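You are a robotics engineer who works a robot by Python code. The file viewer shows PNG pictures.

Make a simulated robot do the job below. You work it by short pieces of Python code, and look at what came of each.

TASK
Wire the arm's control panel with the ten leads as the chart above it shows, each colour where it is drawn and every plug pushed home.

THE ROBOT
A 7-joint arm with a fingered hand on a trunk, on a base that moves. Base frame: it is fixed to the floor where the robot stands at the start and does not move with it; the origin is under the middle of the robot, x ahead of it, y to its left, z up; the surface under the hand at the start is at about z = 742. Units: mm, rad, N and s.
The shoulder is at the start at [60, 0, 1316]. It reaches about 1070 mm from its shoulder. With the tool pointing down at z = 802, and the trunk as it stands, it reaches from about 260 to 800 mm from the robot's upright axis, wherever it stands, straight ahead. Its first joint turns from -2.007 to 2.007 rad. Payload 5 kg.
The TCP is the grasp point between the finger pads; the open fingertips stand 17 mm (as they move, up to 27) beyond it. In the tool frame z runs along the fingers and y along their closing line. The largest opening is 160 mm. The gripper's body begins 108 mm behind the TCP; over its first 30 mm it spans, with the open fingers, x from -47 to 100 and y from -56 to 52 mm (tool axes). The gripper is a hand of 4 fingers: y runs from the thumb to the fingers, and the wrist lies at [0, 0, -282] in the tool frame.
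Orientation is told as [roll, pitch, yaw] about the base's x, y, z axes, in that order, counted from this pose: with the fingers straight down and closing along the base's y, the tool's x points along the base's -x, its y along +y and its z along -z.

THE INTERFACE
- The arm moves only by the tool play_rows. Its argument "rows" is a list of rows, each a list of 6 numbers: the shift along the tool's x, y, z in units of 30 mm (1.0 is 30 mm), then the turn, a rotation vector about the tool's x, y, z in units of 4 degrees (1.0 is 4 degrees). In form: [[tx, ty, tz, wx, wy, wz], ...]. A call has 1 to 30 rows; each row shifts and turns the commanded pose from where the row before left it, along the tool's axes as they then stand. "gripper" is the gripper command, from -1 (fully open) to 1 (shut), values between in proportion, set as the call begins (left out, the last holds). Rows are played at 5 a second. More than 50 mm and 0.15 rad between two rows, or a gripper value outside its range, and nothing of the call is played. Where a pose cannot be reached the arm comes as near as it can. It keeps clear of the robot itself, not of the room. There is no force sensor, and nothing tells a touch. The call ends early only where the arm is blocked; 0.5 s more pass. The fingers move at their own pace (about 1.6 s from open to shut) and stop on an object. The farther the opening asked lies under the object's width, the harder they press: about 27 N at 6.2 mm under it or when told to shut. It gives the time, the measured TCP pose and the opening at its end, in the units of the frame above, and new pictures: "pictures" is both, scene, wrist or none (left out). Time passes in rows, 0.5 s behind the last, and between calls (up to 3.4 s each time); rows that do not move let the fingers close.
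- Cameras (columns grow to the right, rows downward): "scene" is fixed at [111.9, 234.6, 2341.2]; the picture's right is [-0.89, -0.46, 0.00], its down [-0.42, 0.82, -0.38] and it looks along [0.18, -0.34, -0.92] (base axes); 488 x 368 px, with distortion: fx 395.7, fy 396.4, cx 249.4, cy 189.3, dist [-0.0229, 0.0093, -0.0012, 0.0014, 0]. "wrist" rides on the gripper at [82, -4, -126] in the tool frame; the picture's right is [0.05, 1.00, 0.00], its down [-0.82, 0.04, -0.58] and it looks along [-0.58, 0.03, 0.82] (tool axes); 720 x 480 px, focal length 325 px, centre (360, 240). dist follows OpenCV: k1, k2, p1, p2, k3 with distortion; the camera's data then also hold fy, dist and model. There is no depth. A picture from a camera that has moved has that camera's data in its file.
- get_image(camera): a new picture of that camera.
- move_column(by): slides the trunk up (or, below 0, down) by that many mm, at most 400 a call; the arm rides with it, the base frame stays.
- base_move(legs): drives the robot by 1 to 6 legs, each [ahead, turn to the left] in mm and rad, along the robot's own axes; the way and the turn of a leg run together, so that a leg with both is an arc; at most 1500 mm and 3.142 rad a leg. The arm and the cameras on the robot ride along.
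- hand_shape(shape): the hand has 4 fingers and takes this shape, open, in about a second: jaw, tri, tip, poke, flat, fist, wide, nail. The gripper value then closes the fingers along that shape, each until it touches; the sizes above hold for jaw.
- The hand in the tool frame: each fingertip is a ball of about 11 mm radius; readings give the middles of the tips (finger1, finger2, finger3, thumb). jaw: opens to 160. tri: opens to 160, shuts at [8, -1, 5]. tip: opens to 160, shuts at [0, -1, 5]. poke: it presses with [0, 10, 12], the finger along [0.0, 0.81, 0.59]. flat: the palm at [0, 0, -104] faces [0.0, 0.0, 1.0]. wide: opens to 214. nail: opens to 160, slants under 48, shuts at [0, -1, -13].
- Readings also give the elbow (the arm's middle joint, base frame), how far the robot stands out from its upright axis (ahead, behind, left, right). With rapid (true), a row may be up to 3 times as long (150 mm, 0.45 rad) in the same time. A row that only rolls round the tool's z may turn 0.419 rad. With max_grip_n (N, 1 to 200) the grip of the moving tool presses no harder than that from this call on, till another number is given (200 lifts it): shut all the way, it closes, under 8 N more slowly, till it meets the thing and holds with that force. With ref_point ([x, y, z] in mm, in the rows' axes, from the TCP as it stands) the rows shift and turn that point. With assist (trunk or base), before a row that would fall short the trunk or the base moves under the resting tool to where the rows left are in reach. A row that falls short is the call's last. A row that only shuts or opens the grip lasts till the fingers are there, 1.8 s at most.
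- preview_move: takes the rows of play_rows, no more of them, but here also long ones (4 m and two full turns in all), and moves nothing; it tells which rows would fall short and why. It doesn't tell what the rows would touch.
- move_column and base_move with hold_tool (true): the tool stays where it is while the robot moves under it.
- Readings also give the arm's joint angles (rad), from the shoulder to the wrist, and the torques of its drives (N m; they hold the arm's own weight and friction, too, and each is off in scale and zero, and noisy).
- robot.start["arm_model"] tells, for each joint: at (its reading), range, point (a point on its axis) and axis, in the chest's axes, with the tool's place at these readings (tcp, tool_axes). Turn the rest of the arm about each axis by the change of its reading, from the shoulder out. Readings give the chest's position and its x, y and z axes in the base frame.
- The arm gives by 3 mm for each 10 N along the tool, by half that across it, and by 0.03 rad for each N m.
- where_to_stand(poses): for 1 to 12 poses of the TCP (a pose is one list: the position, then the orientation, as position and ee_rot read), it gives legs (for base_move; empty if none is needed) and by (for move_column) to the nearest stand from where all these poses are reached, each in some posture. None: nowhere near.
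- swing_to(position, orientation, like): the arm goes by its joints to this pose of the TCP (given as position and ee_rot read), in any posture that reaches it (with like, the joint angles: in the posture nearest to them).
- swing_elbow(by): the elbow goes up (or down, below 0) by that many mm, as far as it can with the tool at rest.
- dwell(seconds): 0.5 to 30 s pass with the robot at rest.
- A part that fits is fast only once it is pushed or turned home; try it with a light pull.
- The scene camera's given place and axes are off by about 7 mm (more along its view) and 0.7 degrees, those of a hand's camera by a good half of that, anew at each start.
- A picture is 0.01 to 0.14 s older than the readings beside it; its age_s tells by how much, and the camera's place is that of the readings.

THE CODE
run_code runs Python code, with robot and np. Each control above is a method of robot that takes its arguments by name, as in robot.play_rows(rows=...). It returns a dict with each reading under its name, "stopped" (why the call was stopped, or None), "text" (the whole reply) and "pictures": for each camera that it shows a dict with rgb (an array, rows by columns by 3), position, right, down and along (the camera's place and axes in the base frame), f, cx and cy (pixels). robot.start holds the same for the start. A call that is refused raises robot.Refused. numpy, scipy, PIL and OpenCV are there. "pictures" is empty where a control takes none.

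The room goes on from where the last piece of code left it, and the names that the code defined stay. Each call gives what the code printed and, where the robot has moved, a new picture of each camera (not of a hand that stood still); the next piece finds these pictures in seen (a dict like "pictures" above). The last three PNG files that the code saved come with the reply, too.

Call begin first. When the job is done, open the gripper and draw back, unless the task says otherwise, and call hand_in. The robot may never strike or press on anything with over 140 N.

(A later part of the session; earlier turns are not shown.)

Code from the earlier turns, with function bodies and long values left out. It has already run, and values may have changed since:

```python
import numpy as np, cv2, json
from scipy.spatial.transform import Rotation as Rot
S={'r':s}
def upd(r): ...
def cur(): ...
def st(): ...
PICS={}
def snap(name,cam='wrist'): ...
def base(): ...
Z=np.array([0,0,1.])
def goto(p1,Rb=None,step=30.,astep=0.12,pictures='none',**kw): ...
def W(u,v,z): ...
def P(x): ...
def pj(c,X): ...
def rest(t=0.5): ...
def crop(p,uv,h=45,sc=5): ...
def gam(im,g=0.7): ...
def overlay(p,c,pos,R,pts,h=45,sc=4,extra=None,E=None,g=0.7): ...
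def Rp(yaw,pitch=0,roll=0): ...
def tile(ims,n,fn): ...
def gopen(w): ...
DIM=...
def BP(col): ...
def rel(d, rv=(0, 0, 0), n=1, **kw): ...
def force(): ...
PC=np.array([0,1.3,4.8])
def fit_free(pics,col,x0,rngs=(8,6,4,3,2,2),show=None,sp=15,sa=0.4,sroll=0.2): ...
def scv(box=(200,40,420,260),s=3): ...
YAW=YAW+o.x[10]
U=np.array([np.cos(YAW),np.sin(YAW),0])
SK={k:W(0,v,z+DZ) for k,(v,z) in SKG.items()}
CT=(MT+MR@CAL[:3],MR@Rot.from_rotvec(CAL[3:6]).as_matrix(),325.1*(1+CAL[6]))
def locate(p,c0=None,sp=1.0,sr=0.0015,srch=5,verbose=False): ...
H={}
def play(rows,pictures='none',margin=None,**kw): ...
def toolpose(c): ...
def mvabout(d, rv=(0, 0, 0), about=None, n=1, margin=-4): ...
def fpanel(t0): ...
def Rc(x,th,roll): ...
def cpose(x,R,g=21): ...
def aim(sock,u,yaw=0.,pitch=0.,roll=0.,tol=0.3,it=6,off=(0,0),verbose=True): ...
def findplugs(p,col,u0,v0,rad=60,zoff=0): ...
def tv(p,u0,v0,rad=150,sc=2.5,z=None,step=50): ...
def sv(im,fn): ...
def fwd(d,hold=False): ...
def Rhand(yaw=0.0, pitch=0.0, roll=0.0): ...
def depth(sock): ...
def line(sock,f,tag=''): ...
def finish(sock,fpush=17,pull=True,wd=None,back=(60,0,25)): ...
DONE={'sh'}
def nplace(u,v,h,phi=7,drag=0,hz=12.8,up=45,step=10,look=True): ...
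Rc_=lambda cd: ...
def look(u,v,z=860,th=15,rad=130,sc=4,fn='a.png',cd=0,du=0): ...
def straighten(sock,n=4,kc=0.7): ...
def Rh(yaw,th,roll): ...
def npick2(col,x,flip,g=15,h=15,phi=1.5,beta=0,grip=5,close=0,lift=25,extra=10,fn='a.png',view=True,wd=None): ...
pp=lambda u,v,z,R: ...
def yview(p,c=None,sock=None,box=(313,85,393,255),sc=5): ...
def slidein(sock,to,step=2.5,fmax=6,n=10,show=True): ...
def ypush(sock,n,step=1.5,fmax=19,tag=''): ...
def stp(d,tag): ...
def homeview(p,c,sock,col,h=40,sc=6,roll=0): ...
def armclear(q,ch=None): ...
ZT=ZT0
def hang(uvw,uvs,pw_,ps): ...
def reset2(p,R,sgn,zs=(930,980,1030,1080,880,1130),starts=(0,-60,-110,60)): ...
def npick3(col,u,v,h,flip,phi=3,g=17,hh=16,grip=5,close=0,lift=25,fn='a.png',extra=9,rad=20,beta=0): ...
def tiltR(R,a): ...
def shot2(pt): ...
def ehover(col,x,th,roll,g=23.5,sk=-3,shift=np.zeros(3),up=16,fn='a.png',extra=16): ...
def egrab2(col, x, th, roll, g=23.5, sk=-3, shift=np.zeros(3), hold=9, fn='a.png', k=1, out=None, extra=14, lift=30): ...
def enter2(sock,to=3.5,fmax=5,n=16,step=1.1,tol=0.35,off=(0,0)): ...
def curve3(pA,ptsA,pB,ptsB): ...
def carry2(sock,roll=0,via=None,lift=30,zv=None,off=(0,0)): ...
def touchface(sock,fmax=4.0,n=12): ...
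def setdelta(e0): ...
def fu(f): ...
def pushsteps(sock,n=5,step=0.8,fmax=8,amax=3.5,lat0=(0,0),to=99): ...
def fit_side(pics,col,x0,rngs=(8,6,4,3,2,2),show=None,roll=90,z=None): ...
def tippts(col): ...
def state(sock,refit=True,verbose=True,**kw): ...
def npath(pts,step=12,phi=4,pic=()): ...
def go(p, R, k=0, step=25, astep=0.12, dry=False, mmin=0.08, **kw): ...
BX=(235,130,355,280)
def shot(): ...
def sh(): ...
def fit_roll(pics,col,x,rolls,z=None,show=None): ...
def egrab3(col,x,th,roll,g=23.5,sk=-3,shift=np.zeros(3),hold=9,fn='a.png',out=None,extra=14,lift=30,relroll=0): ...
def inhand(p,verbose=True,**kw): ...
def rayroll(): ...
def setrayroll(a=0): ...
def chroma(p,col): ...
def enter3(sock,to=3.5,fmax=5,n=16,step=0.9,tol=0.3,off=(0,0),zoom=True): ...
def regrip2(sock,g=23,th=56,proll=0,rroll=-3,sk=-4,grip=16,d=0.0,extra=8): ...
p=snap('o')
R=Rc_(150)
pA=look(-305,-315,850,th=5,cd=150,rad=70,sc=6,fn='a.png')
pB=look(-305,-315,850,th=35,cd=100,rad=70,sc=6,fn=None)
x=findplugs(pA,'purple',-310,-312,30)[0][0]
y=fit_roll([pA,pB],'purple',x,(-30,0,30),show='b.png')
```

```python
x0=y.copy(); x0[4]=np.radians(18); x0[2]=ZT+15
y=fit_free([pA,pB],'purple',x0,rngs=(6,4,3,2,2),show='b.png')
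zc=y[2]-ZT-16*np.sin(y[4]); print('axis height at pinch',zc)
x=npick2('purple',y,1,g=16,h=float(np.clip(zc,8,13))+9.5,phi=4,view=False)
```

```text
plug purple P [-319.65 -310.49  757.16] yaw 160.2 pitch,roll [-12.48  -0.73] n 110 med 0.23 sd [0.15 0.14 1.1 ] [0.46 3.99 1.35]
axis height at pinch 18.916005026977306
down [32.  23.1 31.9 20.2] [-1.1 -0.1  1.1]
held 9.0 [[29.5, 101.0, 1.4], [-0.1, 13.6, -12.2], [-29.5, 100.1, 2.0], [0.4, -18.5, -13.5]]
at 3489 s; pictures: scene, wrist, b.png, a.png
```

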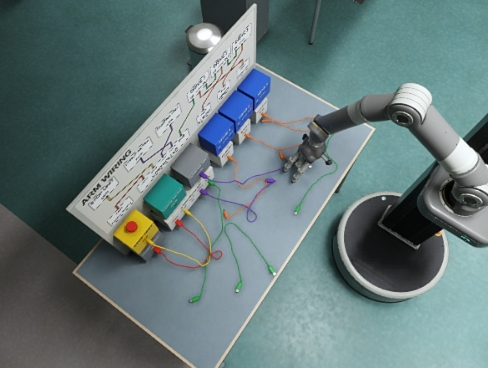

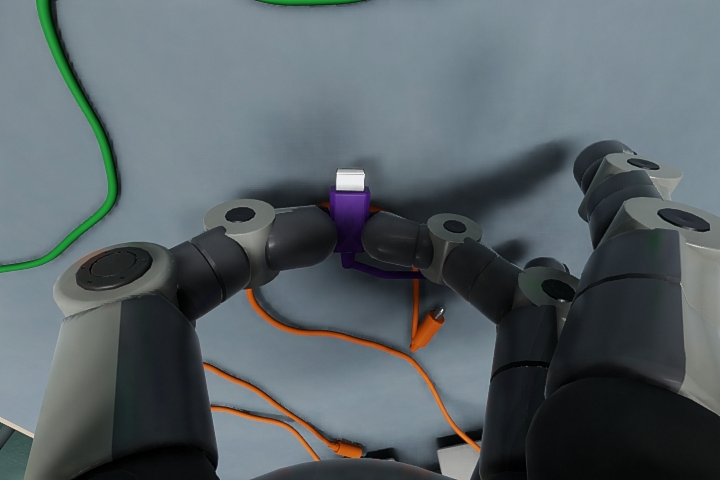

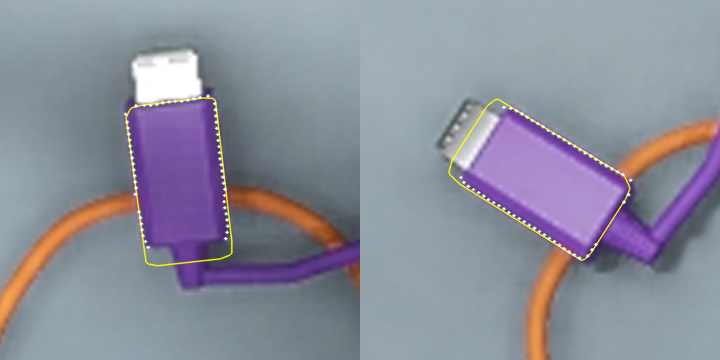

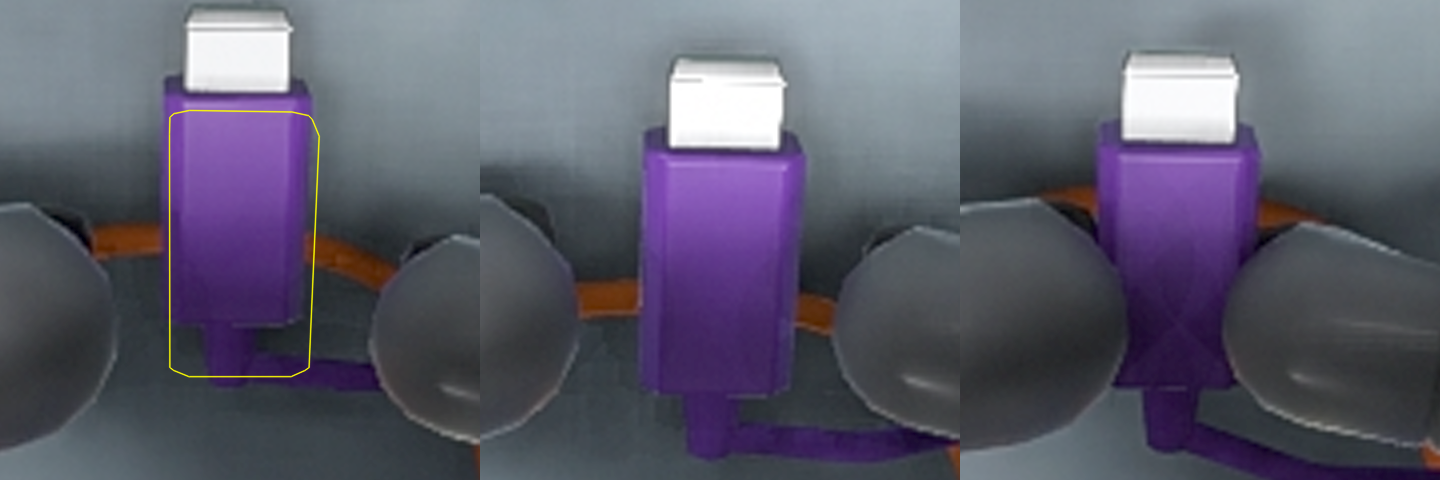

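```python
import inspect
st()
```

```text
pos [244.1, -554.6, 775.4] rot [0.069, 0.003, -0.473] open 9.0 q [1.445, 0.853, -0.031, 1.77, 0.038, 0.579, -1.457] t 3488.6
at 3489 s; pictures: none, as the robot has not moved
```

```python
ims=[shot()]; tile(ims,1,'a.png')
```

```text
at 3490 s; pictures: a.png
```

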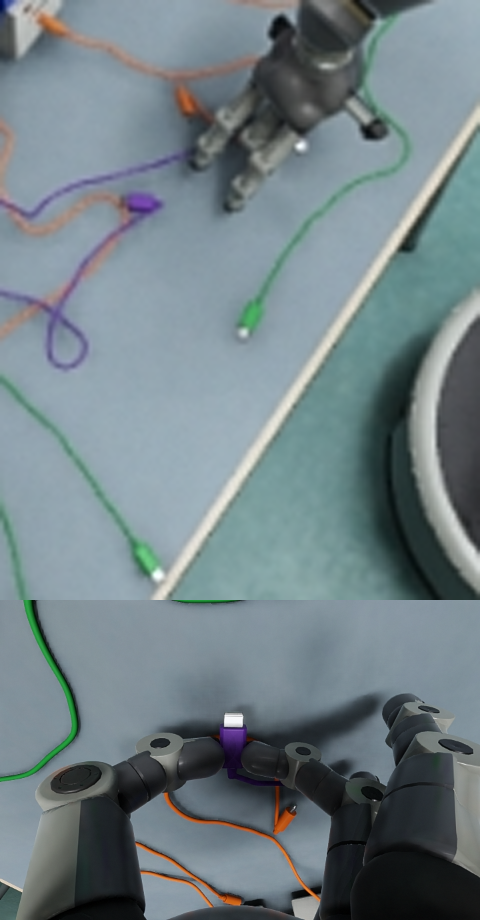

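```python
print(BX); im=scv((0,0,488,368),2); sv(im,'a.png'); sv(scv((150,0,400,300),4),'b.png')
print(P(cur()[0]), base(), P([base()[0],base()[1],0]))
```

```text
(235, 130, 355, 280)
[-305.5 -316.9  775.4] [-321.1  -601.6     1.41] [-859.68 -437.52    0.  ]
at 3490 s; pictures: a.png, b.png
```

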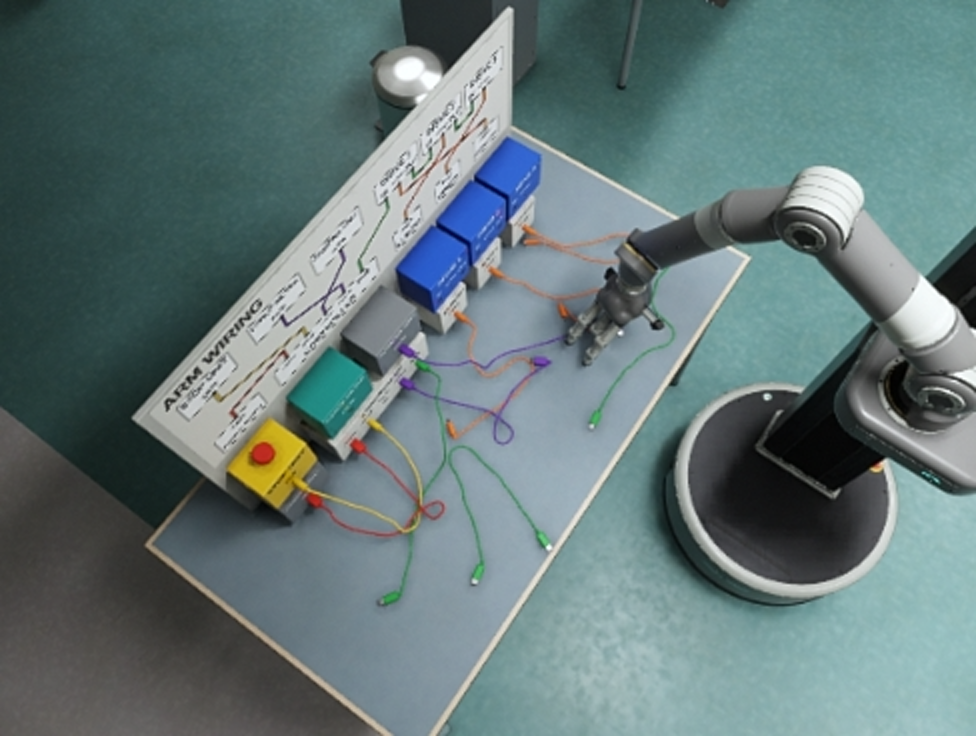

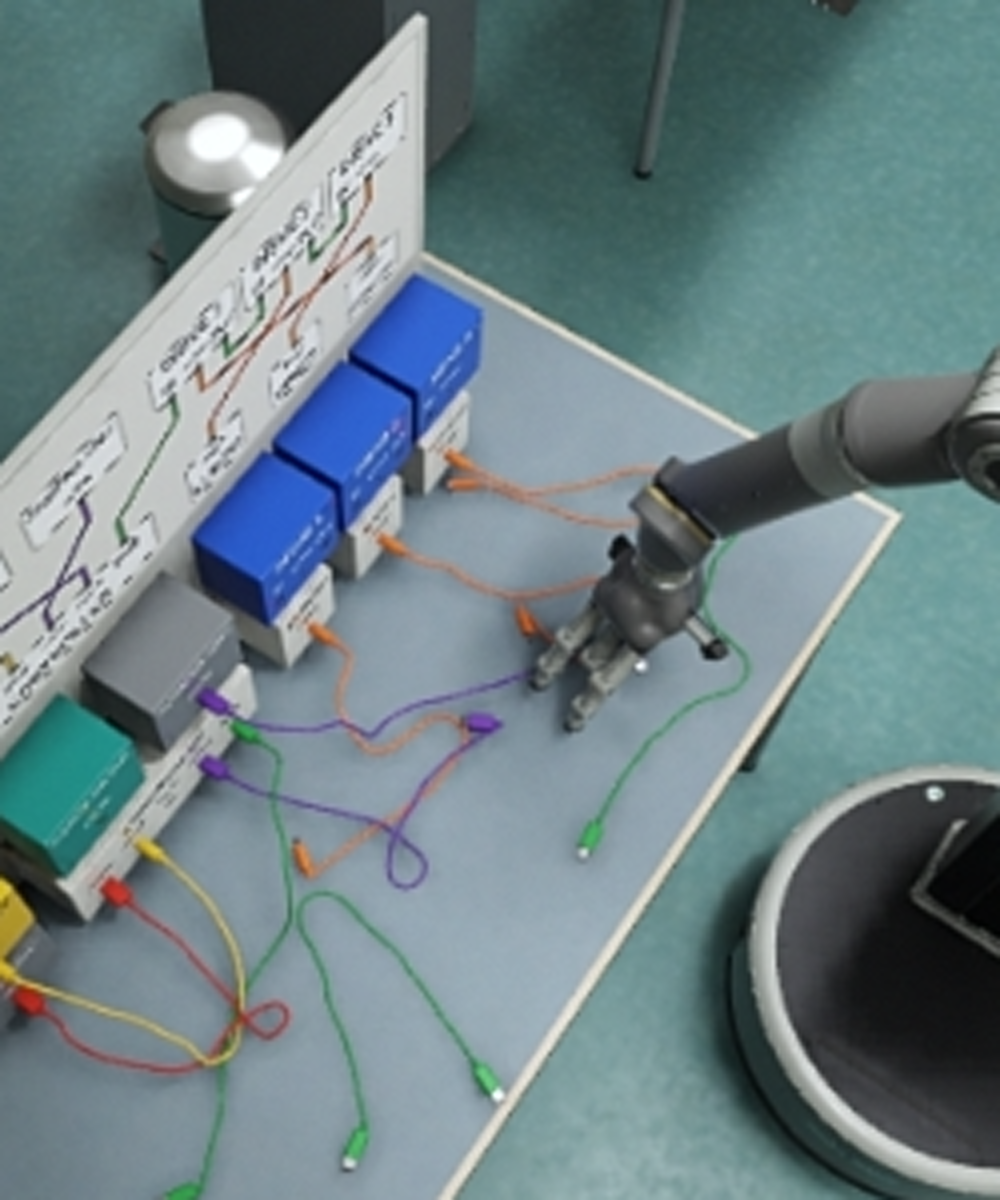

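```python
ims=[]; BX=(225,130,345,280)
npath([(-315,-290,90,155),(-360,-200,110,135),(-400,-100,100,115),(-440,0,70,95)],pic=(1,2,3)); tile(ims,3,'a.png'); st()
```

```text
opening 9.0 z 819
 opening 9.0 z 839
 opening 9.0 z 830
 opening 9.0 z 798
pos [150.8, -223.2, 798.2] rot [0.07, 0.0, -1.607] open 9.0 q [0.436, 0.866, -0.45, 1.784, 0.401, 0.651, 0.066] t 3498.0
at 3498 s; pictures: scene, wrist, a.png
```

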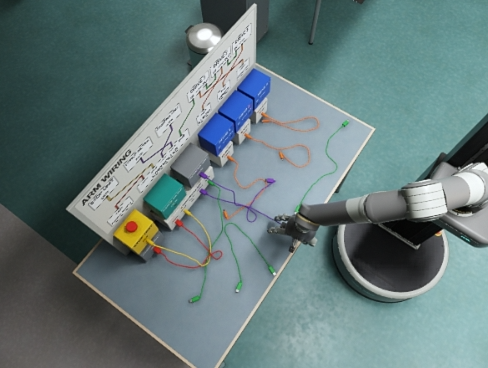

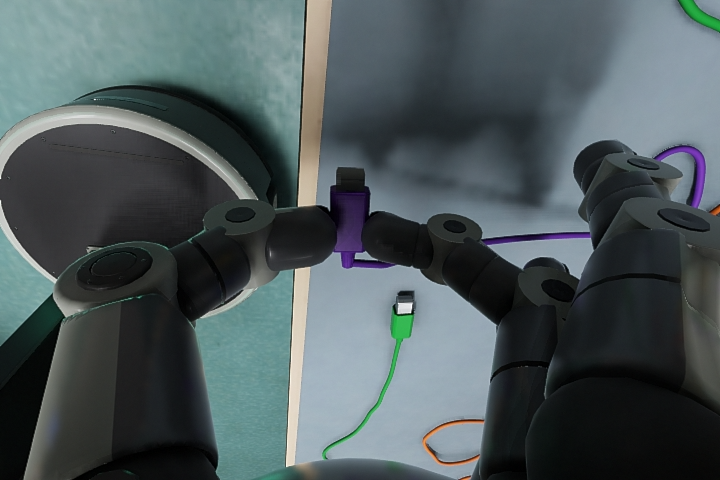

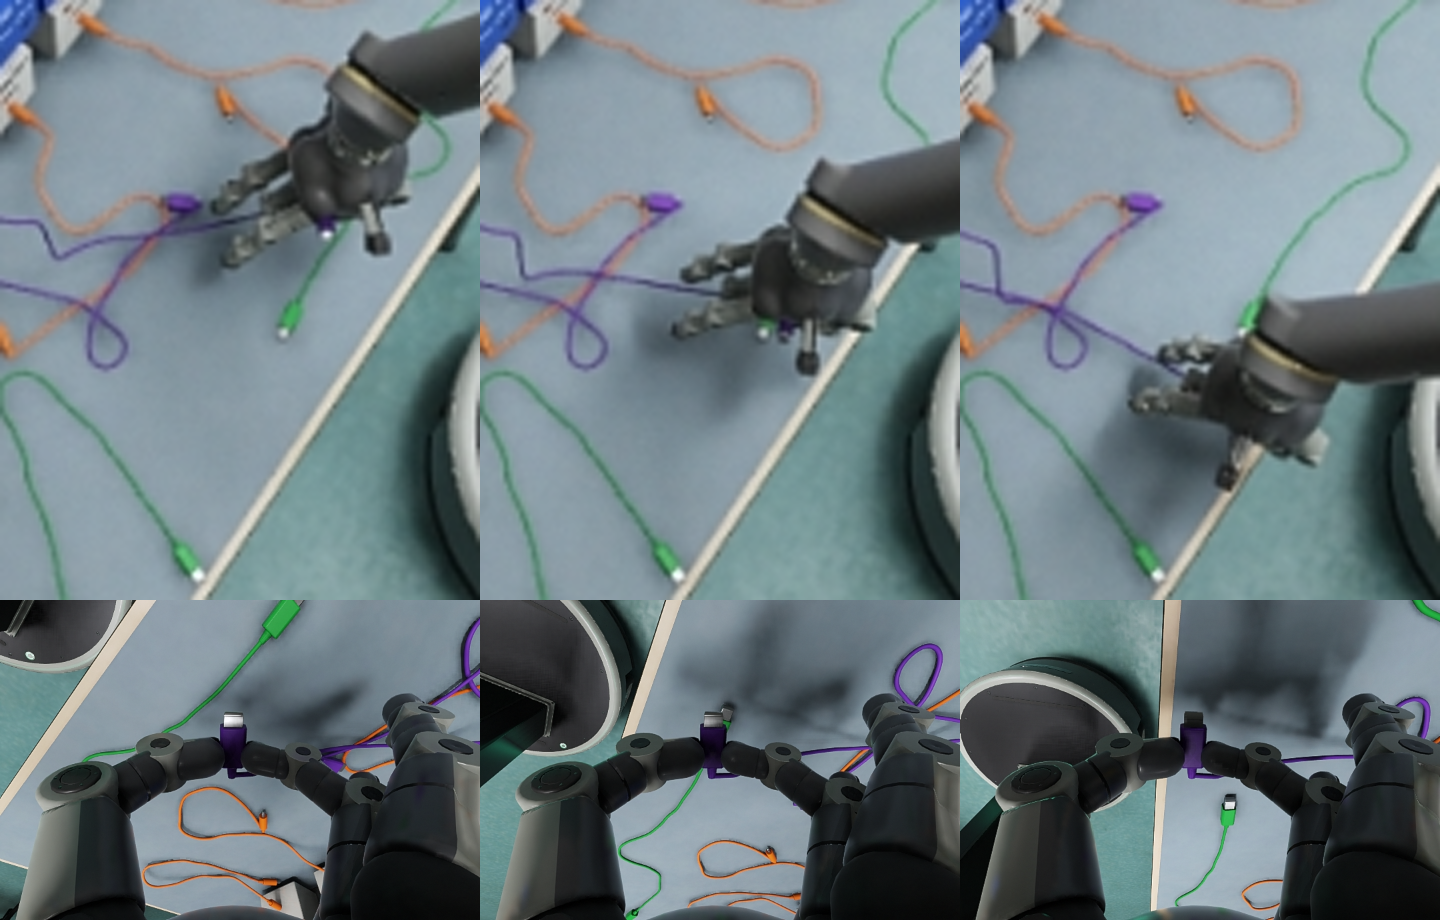

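```python
ims=[]
npath([(-455,40,40,80)],pic=(0,))
x=nplace(-459.5,45,83,phi=7,hz=15.5); print(P(x[:3]),np.degrees(x[3]-YAW))
```

```text
opening 9.0 z 768
tips [15.  18.1 14.5 15.5] [ 0.8 -0.3  1.6]
plug purple P [-461.09   60.65  747.7 ] yaw 84.5 pitch,roll [0.   0.01] bias 0.39 n 72 med 0.07
[-461.09   60.65  747.7 ] 84.51956047727415
at 3505 s; pictures: scene, wrist, b.png
```

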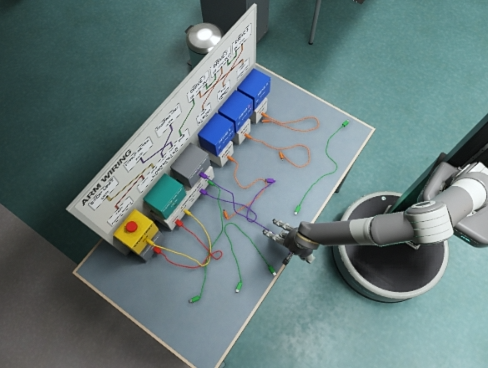

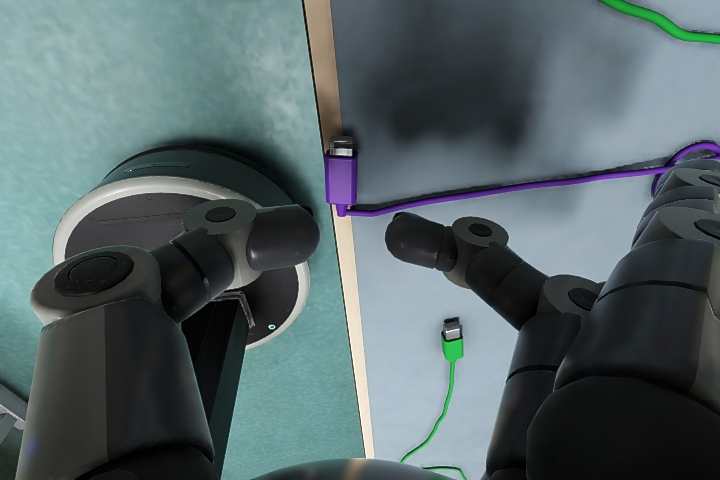

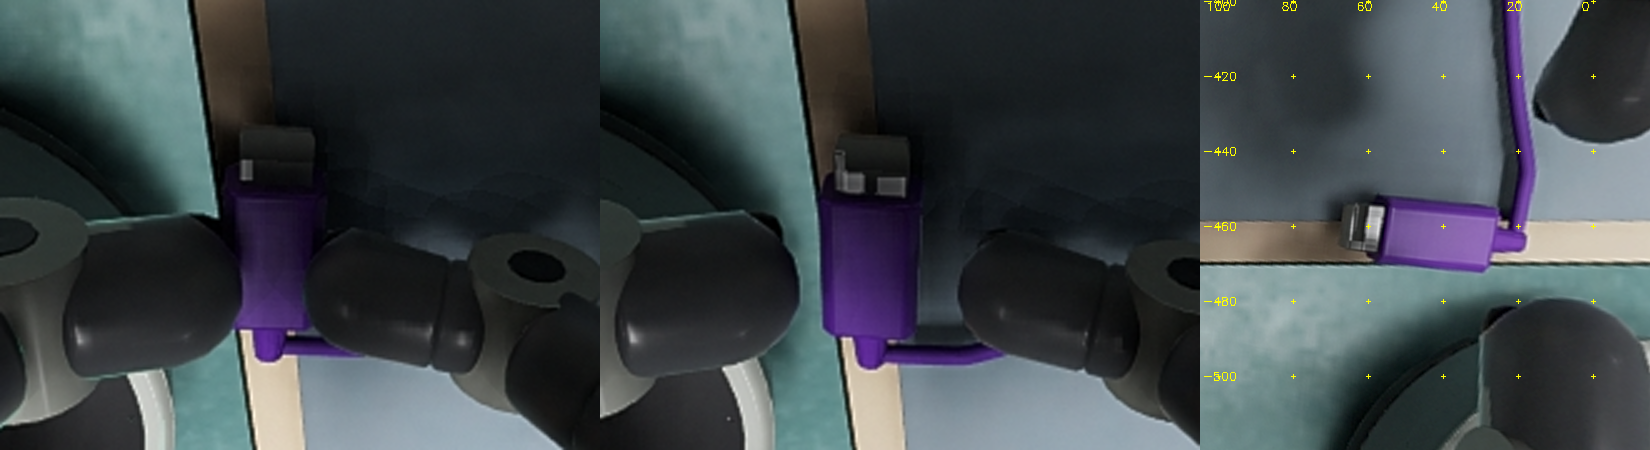

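```python
x0=x.copy(); goto(cur()[0]+Z*130,cur()[1]); upd(robot.hand_shape(shape='tip')); fwd(50)
R=Rc(x0,58,-12); reset2(cpose(x0,R,23),R,-1)
x,de=ehover('purple',x0,58,-12,sk=-3)
```

```text
base [-857.21 -389.78] 88.7 None []
swung 980 (np.float64(138.0), array([-466.,  -26.,  899.]), array([-327.,   93.,  980.]))
pos [131.2, -185.8, 981.1] rot [0.436, 0.978, -1.485] open 159.5 q [1.182, 0.429, 0.021, 2.431, -0.782, -1.019, 1.845] t 3512.8
plug purple P [-461.08   60.51  747.7 ] yaw 84.1 pitch,roll [ 0.   -0.03] bias -0.35 n 78 med 0.21
plug purple P [-460.36   58.98  747.7 ] yaw 84.4 pitch,roll [ 0.04 -0.06] bias -0.68 n 94 med 0.11
edge [-469.9 -469.7 -469.8 -469.8 -469.8] axis at pinch [-462.7   35.6  747.7] from edge 7.1
at 3520 s; pictures: scene, wrist, a.png
```

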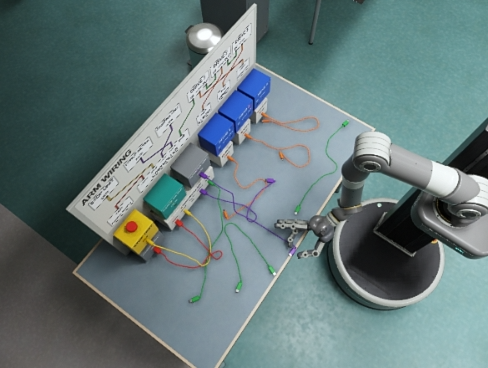

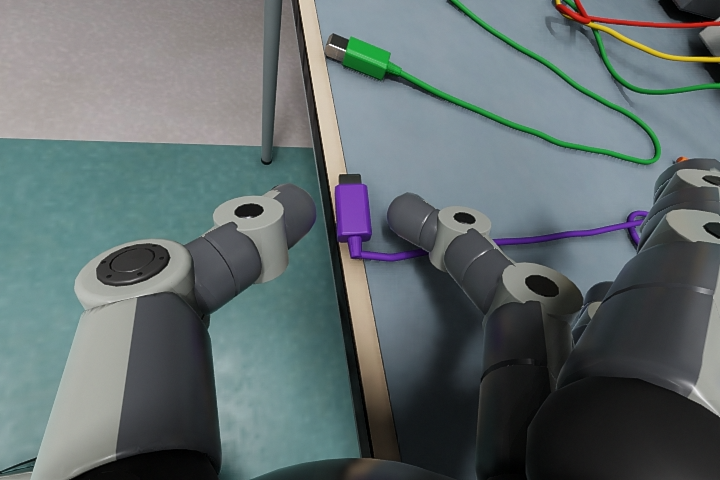

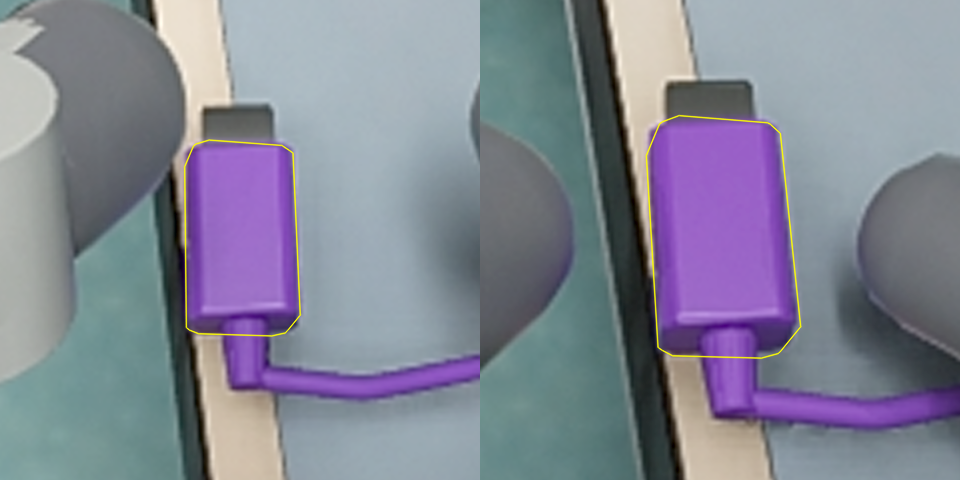

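```python
H['kw']={}
egrab2('purple',x,58,-12,g=24.5,sk=-2,shift=-U*(de-6.5),extra=14,hold=9)
```

```text
tips [72.1 12.7 22.5  0.6] [ 0.   0.  -0.1] drop 1.7
11.0 [-0.8, 17.4, 6.9] [0.3, -19.3, 5.3] [10.9  3.8] [ 0.9 -0.5  2.4]
11.4 [[29.8, 105.9, -0.3], [0.2, 16.5, 6.4], [-30.8, 105.4, 0.4], [-0.3, -19.4, 3.8]]
[(0.1, np.float64(24.3)), (0.11, np.float64(24.3)), (0.11, np.float64(24.5)), (0.11, np.float64(24.5))]
   in hand: g 24.4 d 0.9 th 60.6 skew -10.0 y -1.7 [145, 83, -0.1, 0.11]
at 3529 s; pictures: scene, wrist, a.png
```

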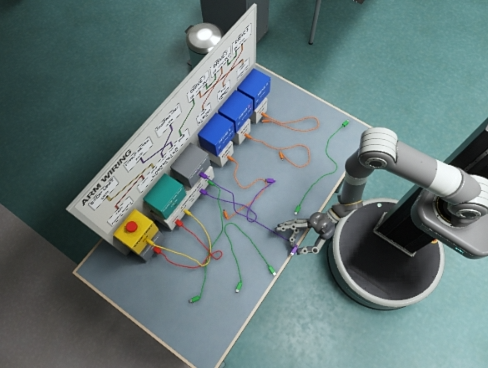

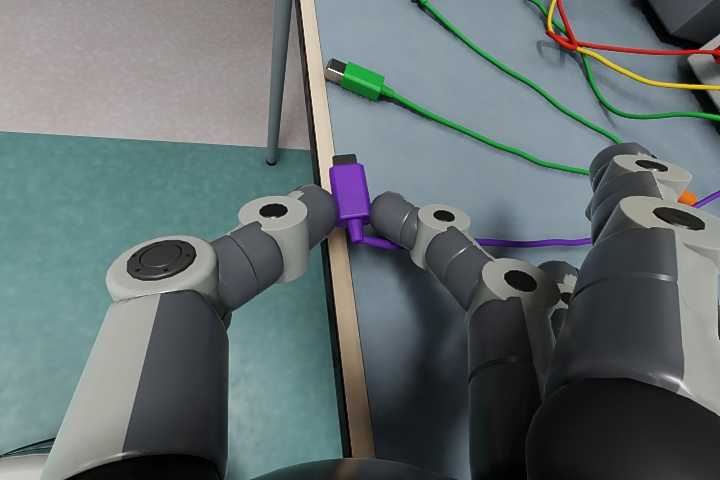

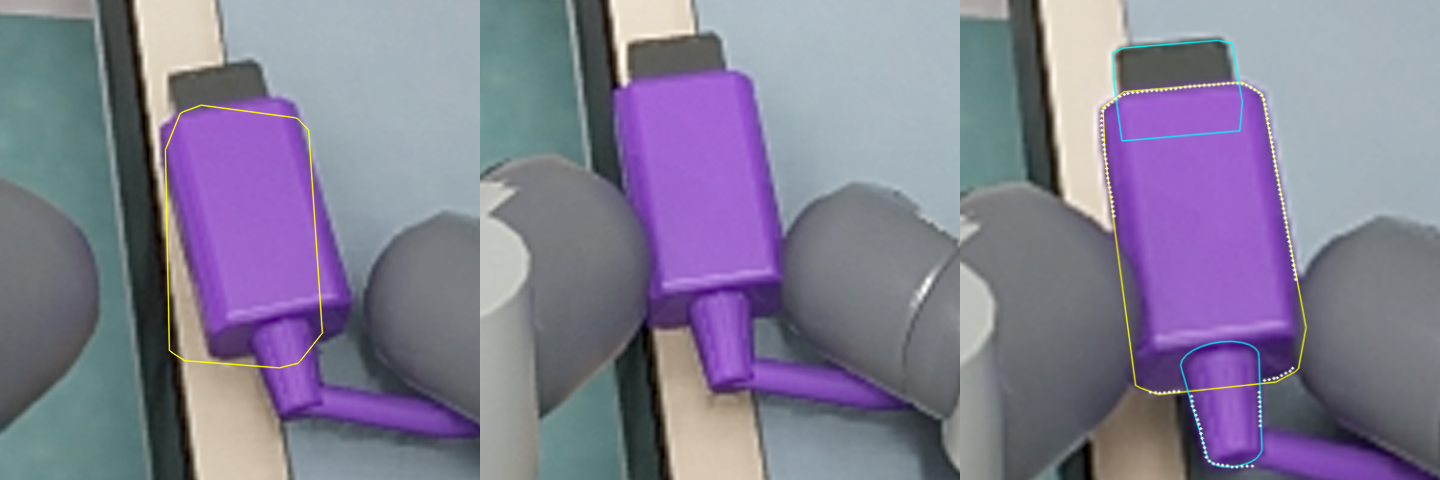

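```python
rel(Z*50+U*30,n=6)
go(W(-370,70,880),Rhand(yaw=55),step=15,astep=0.08)
fwd(225,hold=True); print(S['r']['opening'])
im=carry2('cc',via=[(-300,100,890,25)],zv=880,off=(0,7),lift=5); sv(im,'a.png')
```

```text
base [-853.98 -164.52] 88.8 None []
11.5
   in hand: g 24.3 d 0.9 th 61.0 skew -10.2 y -1.3 [145, 84, -0.27, 0.18]
pos [545.7, -165.1, 797.7] rot [0.083, 1.072, 2.904] open 11.0 q [1.127, 1.21, 0.038, 1.405, 1.173, -0.838, 1.232] t 3547.6
tip [-21.51  -0.9    7.52] roll,up,left [0.7 1.3 0. ] idle -53.6 k 46 | g 24.2 d 1.2 th 59.9 skew -10.2 y -1.3 [149, 86, -0.28, 0.19]
tip [-4.94  0.03  7.49] roll,up,left [-0.2  0.1  0.1] idle -36.4 k 45 | g 24.2 d 1.2 th 59.9 skew -10.3 y -1.3 [147, 85, -0.3, 0.16]
at 3548 s; pictures: scene, wrist, a.png
```

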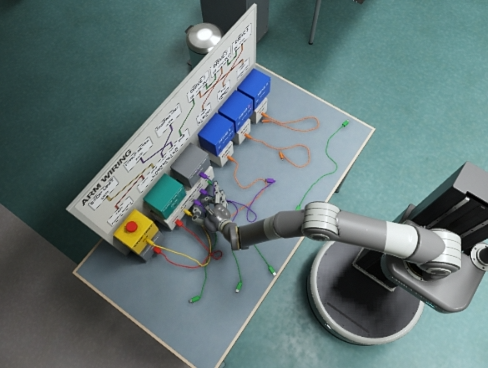

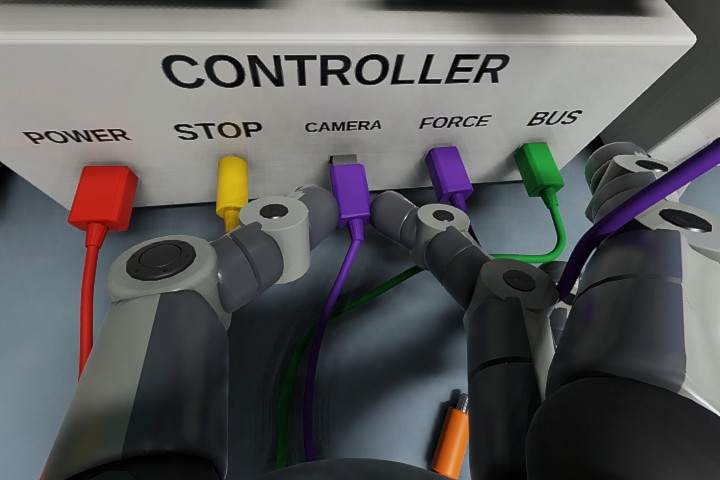

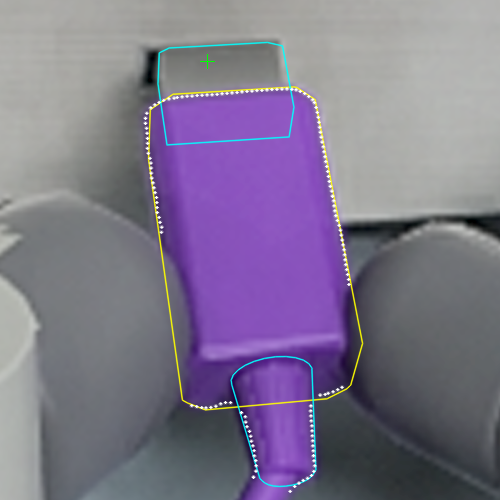

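```python
im=touchface('cc'); sv(im,'a.png')
```

```text
dep 1.4 e [-3.9  0.6  7.4] ang [-0.2  0.4  0.2] idle -35 F [-1.5 -0.5  0.7] | g 24.3 d 1.2 th 59.7 skew -10.4 y -1.3 [149, 0.16
 dep 2.7 e [-2.   0.4  6.7] ang [-0.4  0.3  0.1] idle -34 F [ 1.2  0.2 -1.5] | g 24.2 d 1.2 th 59.7 skew -10.4 y -1.3 [149, 0.13
 dep 3.4 e [-1.9  0.4  7.3] ang [-0.4  0.3  0.2] idle -33 F [-0.2 -0.2 -0.2] | g 24.2 d 1.2 th 59.8 skew -10.4 y -1.3 [149, 0.15
 dep 4.0 e [-1.2  0.5  7.2] ang [-0.3  0.6  0.1] idle -32 F [ 1.4  0.8 -2. ] | g 24.0 d 1.2 th 59.5 skew -10.2 y -1.2 [149, 0.13
 dep 3.3 e [-1.  -0.9  6.2] ang [-0.3 -0.2 -0.4] idle -31 F [-4.2 -0.3  1.1] | g 23.1 d 1.4 th 60.3 skew -9.8 y -0.2 [135,  0.12
 dep 3.0 e [-1.4 -1.7  6.2] ang [-0.2 -2.6 -1.3] idle -31 F [-2.8  0.1 -0.6] | g 23.2 d 1.3 th 62.7 skew -9.0 y 0.2 [126, 8 0.13
at 3552 s; pictures: scene, wrist, a.png
```

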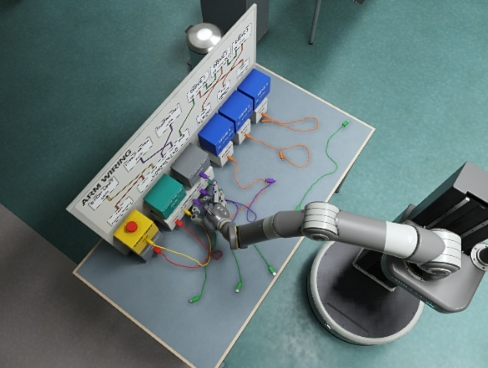

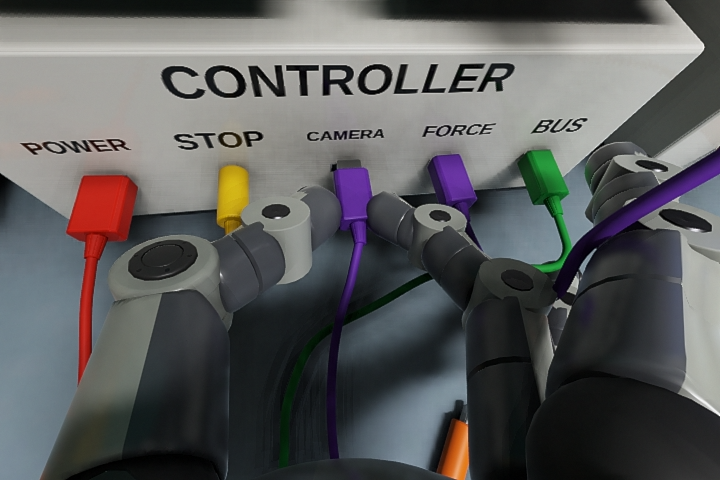

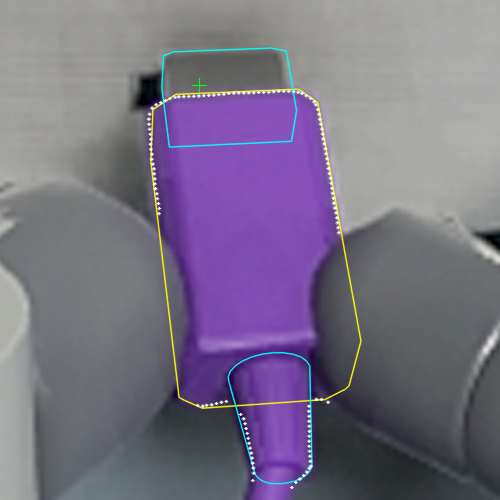

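```python
print(S['r']['opening'],S['r']['fingertips'])
setdelta(-1.1); mvabout([-6,0,0],margin=-3); im=aim('cc',-3.5); sv(im,'a.png'); print(S['r']['opening'],S['r']['fingertips'])
```

```text
10.3 [[29.9, 105.9, -0.2], [0.4, 15.2, 5.8], [-29.7, 105.1, -0.3], [-0.9, -17.3, 3.7]]
along ray 1.8 -> g 24.4 d 2.7
tip [-5.2  -1.96  5.73] roll,up,left [ 0.9  0.  -2.9] idle -32.3 k 45 | g 24.3 d 2.7 th 60.3 skew -7.3 y -0.1 [126, 81, -0.18, 0.14]
tip [-3.03 -0.58 -0.12] roll,up,left [ 0.1 -0.6 -0.7] idle -28.6 k 45 | g 24.4 d 2.7 th 60.6 skew -6.7 y -0.1 [127, 81, -0.12, 0.15]
tip [-3.01 -0.38 -0.53] roll,up,left [ 0.  -0.5 -0.6] idle -29.9 k 45 | g 24.4 d 2.7 th 60.4 skew -6.8 y -0.1 [127, 81, -0.13, 0.16]
tip [-3.58 -0.47 -0.52] roll,up,left [-0.1 -0.7 -0.7] idle -30.0 k 45 | g 24.4 d 2.7 th 60.7 skew -6.7 y -0.1 [125, 81, -0.11, 0.16]
tip [-4.27 -0.08  0.07] roll,up,left [ 0.2 -0.6 -0.7] idle -30.6 k 46 | g 24.4 d 2.7 th 60.5 skew -6.7 y -0.1 [127, 81, -0.13, 0.17]
9.1 [[29.9, 104.6, -1.1], [0.4, 15.2, 5.8], [-30.2, 105.4, -1.0], [-0.6, -17.3, 4.4]]
at 3555 s; pictures: scene, wrist, a.png
```

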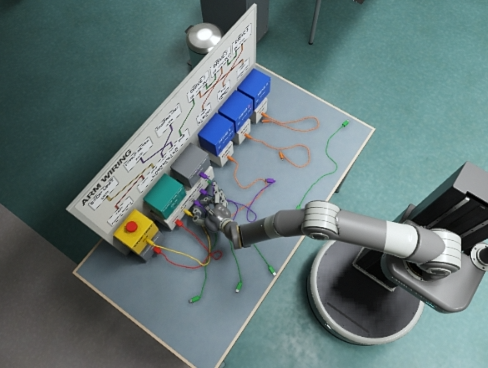

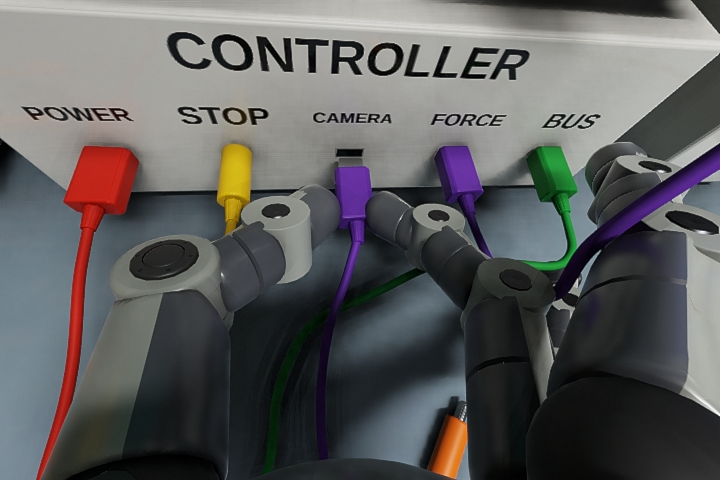

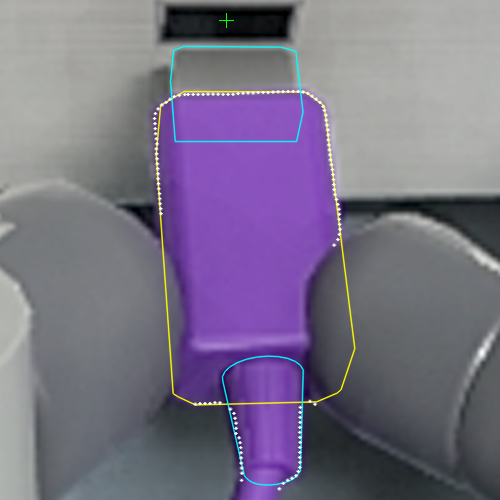

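```python
print(enter3('cc',to=4.5,fmax=6,n=12)); print(S['r']['opening'],S['r']['fingertips'])
```

```text
dep -3.0 e [-3.1  0.6 -0. ] ang [ 0.4 -0.4 -0.6] idle -29 F [-0.4  0.4  0.3] | g 24.4 d 2.7 th 60.4 skew -6.7 y -0.1 [126,  0.16
 dep -1.8 e [-2.3 -0.2  0.6] ang [ 0.1 -0.5 -0.7] idle -29 F [ 0.1  0.  -0. ] | g 24.4 d 2.7 th 60.5 skew -6.7 y -0.1 [128,  0.14
 dep -1.6 e [-1.9 -0.2  0.5] ang [ 0.1 -0.3 -0.6] idle -28 F [-0.4  0.5  0.1] | g 24.4 d 2.7 th 60.2 skew -6.8 y -0.1 [126,  0.15
 dep -1.5 e [-1.6 -0.6  0.1] ang [ 0.1 -0.4 -0.6] idle -28 F [-1.4 -0.3  0.9] | g 24.4 d 2.7 th 60.4 skew -6.8 y -0.1 [128,  0.17
 dep -1.8 e [-1.8  0.1 -0.1] ang [ 0.1 -0.5 -0.6] idle -28 F [-0.4  0.1 -0.1] | g 24.4 d 2.7 th 60.4 skew -6.8 y -0.1 [127,  0.16
 dep -1.1 e [-1.2  0.4 -0.1] ang [-0.  -0.5 -0.6] idle -27 F [ 2.4  0.6 -1.6] | g 24.4 d 2.7 th 60.5 skew -6.7 y -0.1 [127,  0.15
 dep -0.1 e [-0.7  0.6  0.9] ang [ 0.5  1.5 -0.8] idle -27 F [0.4 0.1 0. ] | g 24.4 d 2.7 th 58.5 skew -6.5 y -0.1 [128,  0.16
 dep -0.2 e [-0.4 -0.1  0.6] ang [ 0.8  1.8 -1.1] idle -27 F [-0.5  0.2 -0.1] | g 24.6 d 2.7 th 58.2 skew -6.2 y -0.5 [127,  0.17
 dep -0.2 e [-0.7  1.2  0.9] ang [ 1.1  2.4 -1.6] idle -27 F [-0.6 -0.   0.7] | g 24.4 d 2.7 th 57.6 skew -5.5 y -2.1 [120,  0.18
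 dep 0.3 e [-0.1  0.5  0.9] ang [ 1.6  2.9 -1.6] idle -26 F [-3.   0.1  1.5] | g 24.4 d 2.7 th 57.1 skew -5.5 y -2.2 [119,  0.17
0.26609481470818963
8.0 [[29.9, 104.6, -1.1], [0.1, 12.2, 5.8], [-30.2, 105.4, -1.0], [0.3, -17.3, 3.5]]
at 3561 s; pictures: scene, wrist, a.png
```

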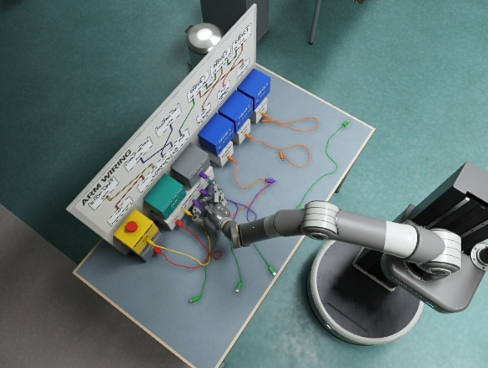

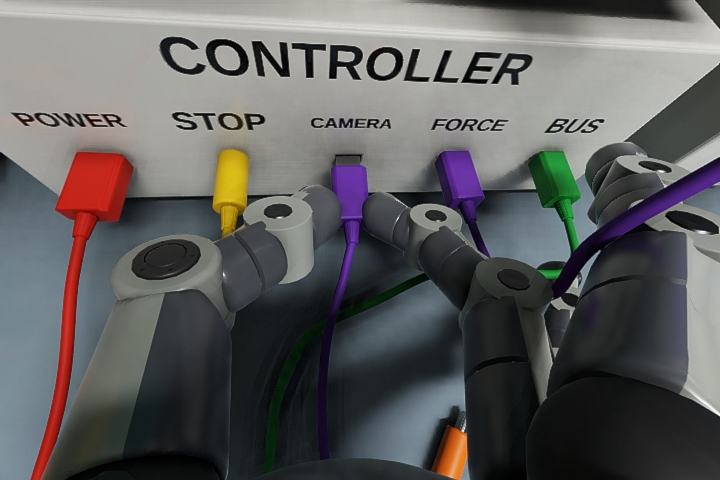

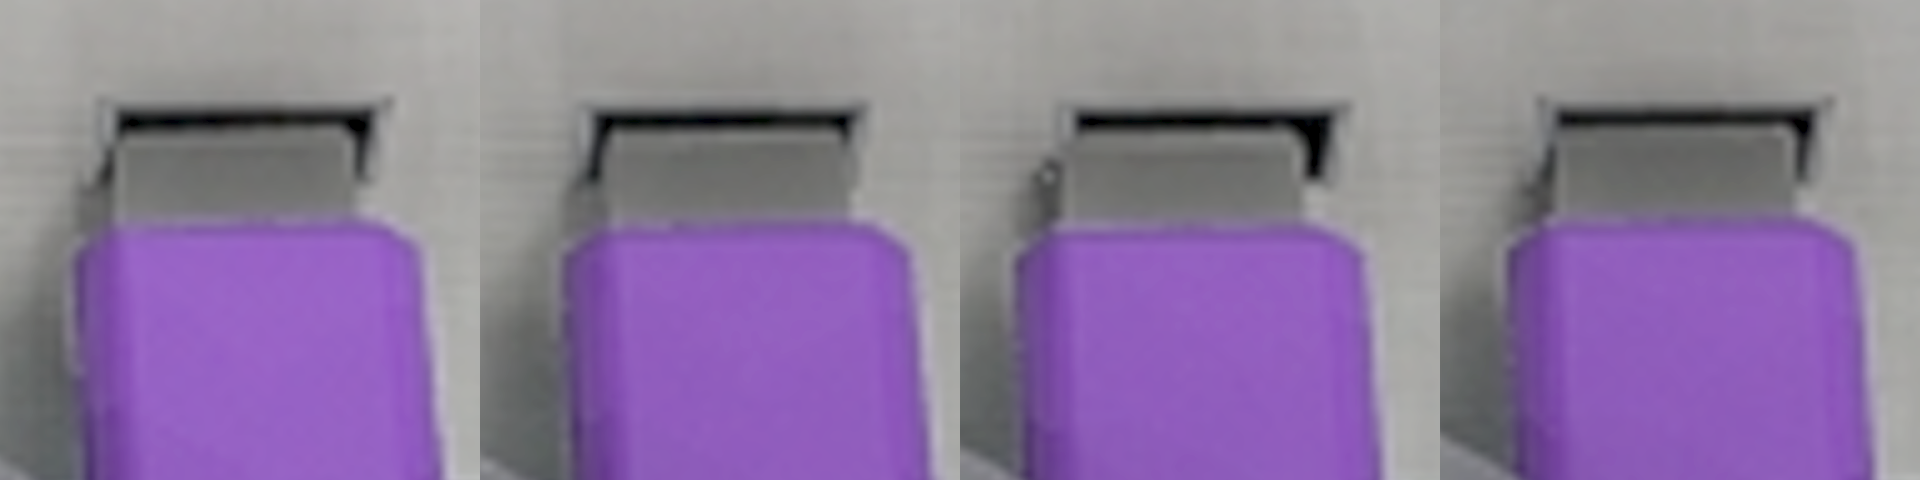

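```python
p=snap('z'); tile([gam(crop(p,(352,200),50,8),0.7), gam(cv2.resize(state('cc'),(800,800)),0.7)],2,'a.png'); print(S['r']['opening'],S['r']['fingertips'],fpanel(H['t0']))
```

```text
tip [0.12 0.87 1.08] roll,up,left [ 1.6  3.2 -1.2] idle -26.1 k 44 | g 24.4 d 2.7 th 56.7 skew -5.9 y -2.5 [121, 81, -0.18, 0.16]
8.0 [[29.9, 104.6, -1.1], [0.1, 12.2, 5.8], [-30.2, 105.4, -1.0], [0.3, -17.3, 3.5]] [-3.   0.1  1.5]
at 3564 s; pictures: a.png
```

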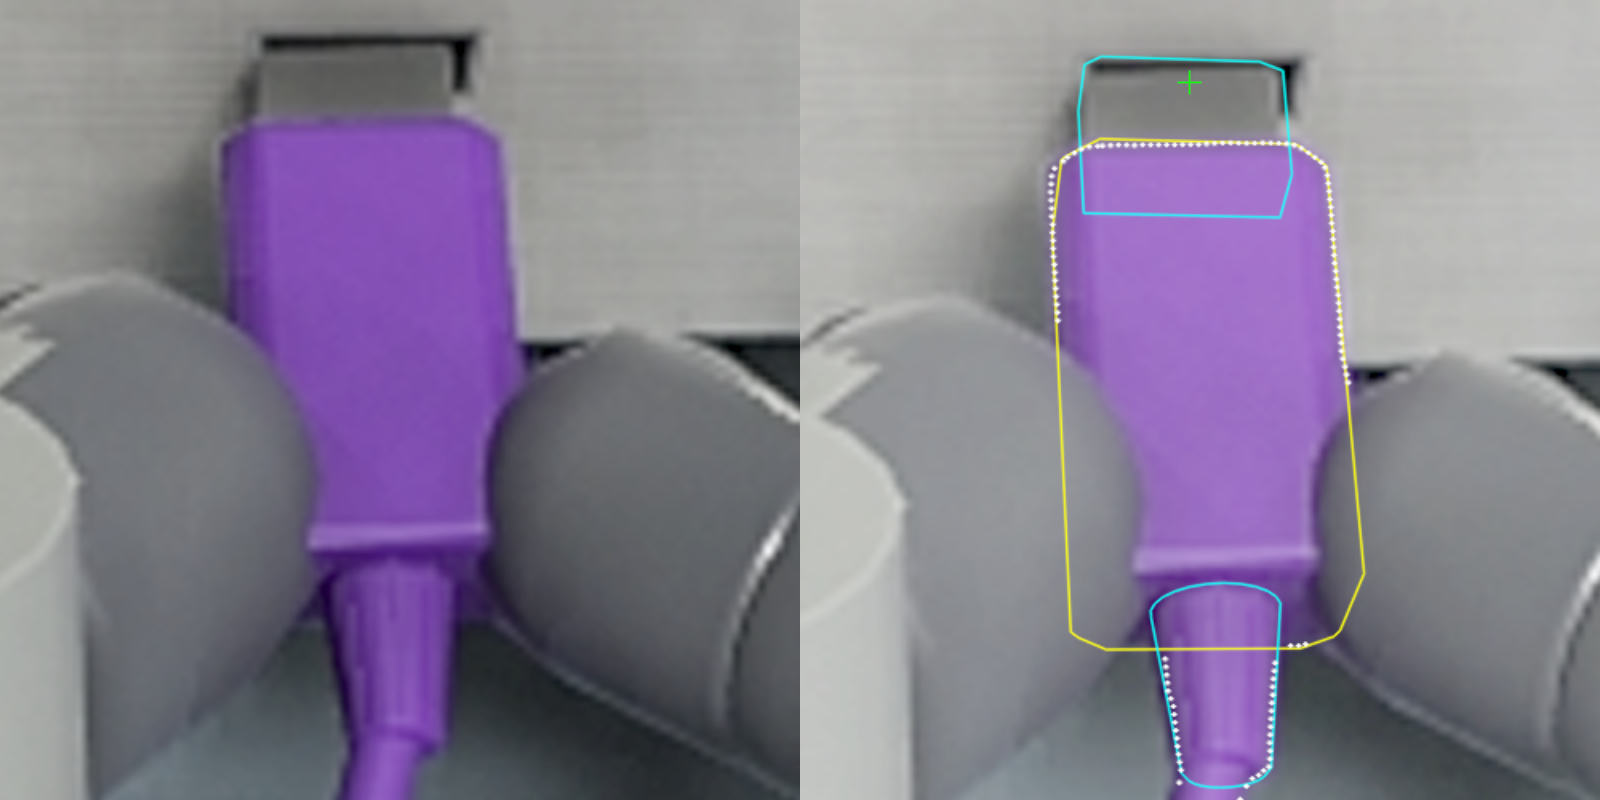

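```python
def zz(sock,tag=''):
    state(sock,verbose=False); line(sock,fpanel(H['t0']),tag+' o %.1f'%S['r']['opening']); return gam(crop(PICS['st'],pj(H['c'],SK[sock])+[0,12],30,8),0.7)
ims=[]
mvabout([-1.8,0,0],margin=-3); ims.append(zz('cc'))
mvabout([0,-0.7,1.2],margin=-3); ims.append(zz('cc'))
mvabout([1.0,0,0],margin=-3); ims.append(zz('cc'))
tile(ims,3,'a.png')
```

```text
o 8.5 dep 0.1 e [-0.5  1.   1.1] ang [ 1.5  3.2 -1.5] idle -27 F [ 2.8  0.5 -1.9] | g 24.5 d 2.7 th 56.8 skew -5.7 y -2.9 [129,  0.17
 o 8.5 dep -0.9 e [-1.7  0.6  1.4] ang [ 1.8  2.5 -1.2] idle -28 F [-1.8  0.2  1. ] | g 24.5 d 2.7 th 57.5 skew -6.0 y -2.9 [127,  0.17
 o 8.5 dep -0.3 e [-1.   0.2  1.1] ang [ 1.5  1.6 -1.3] idle -27 F [ 0.7  0.6 -1. ] | g 24.6 d 2.7 th 58.3 skew -5.9 y -2.9 [126,  0.16
at 3568 s; pictures: scene, wrist, a.png
```

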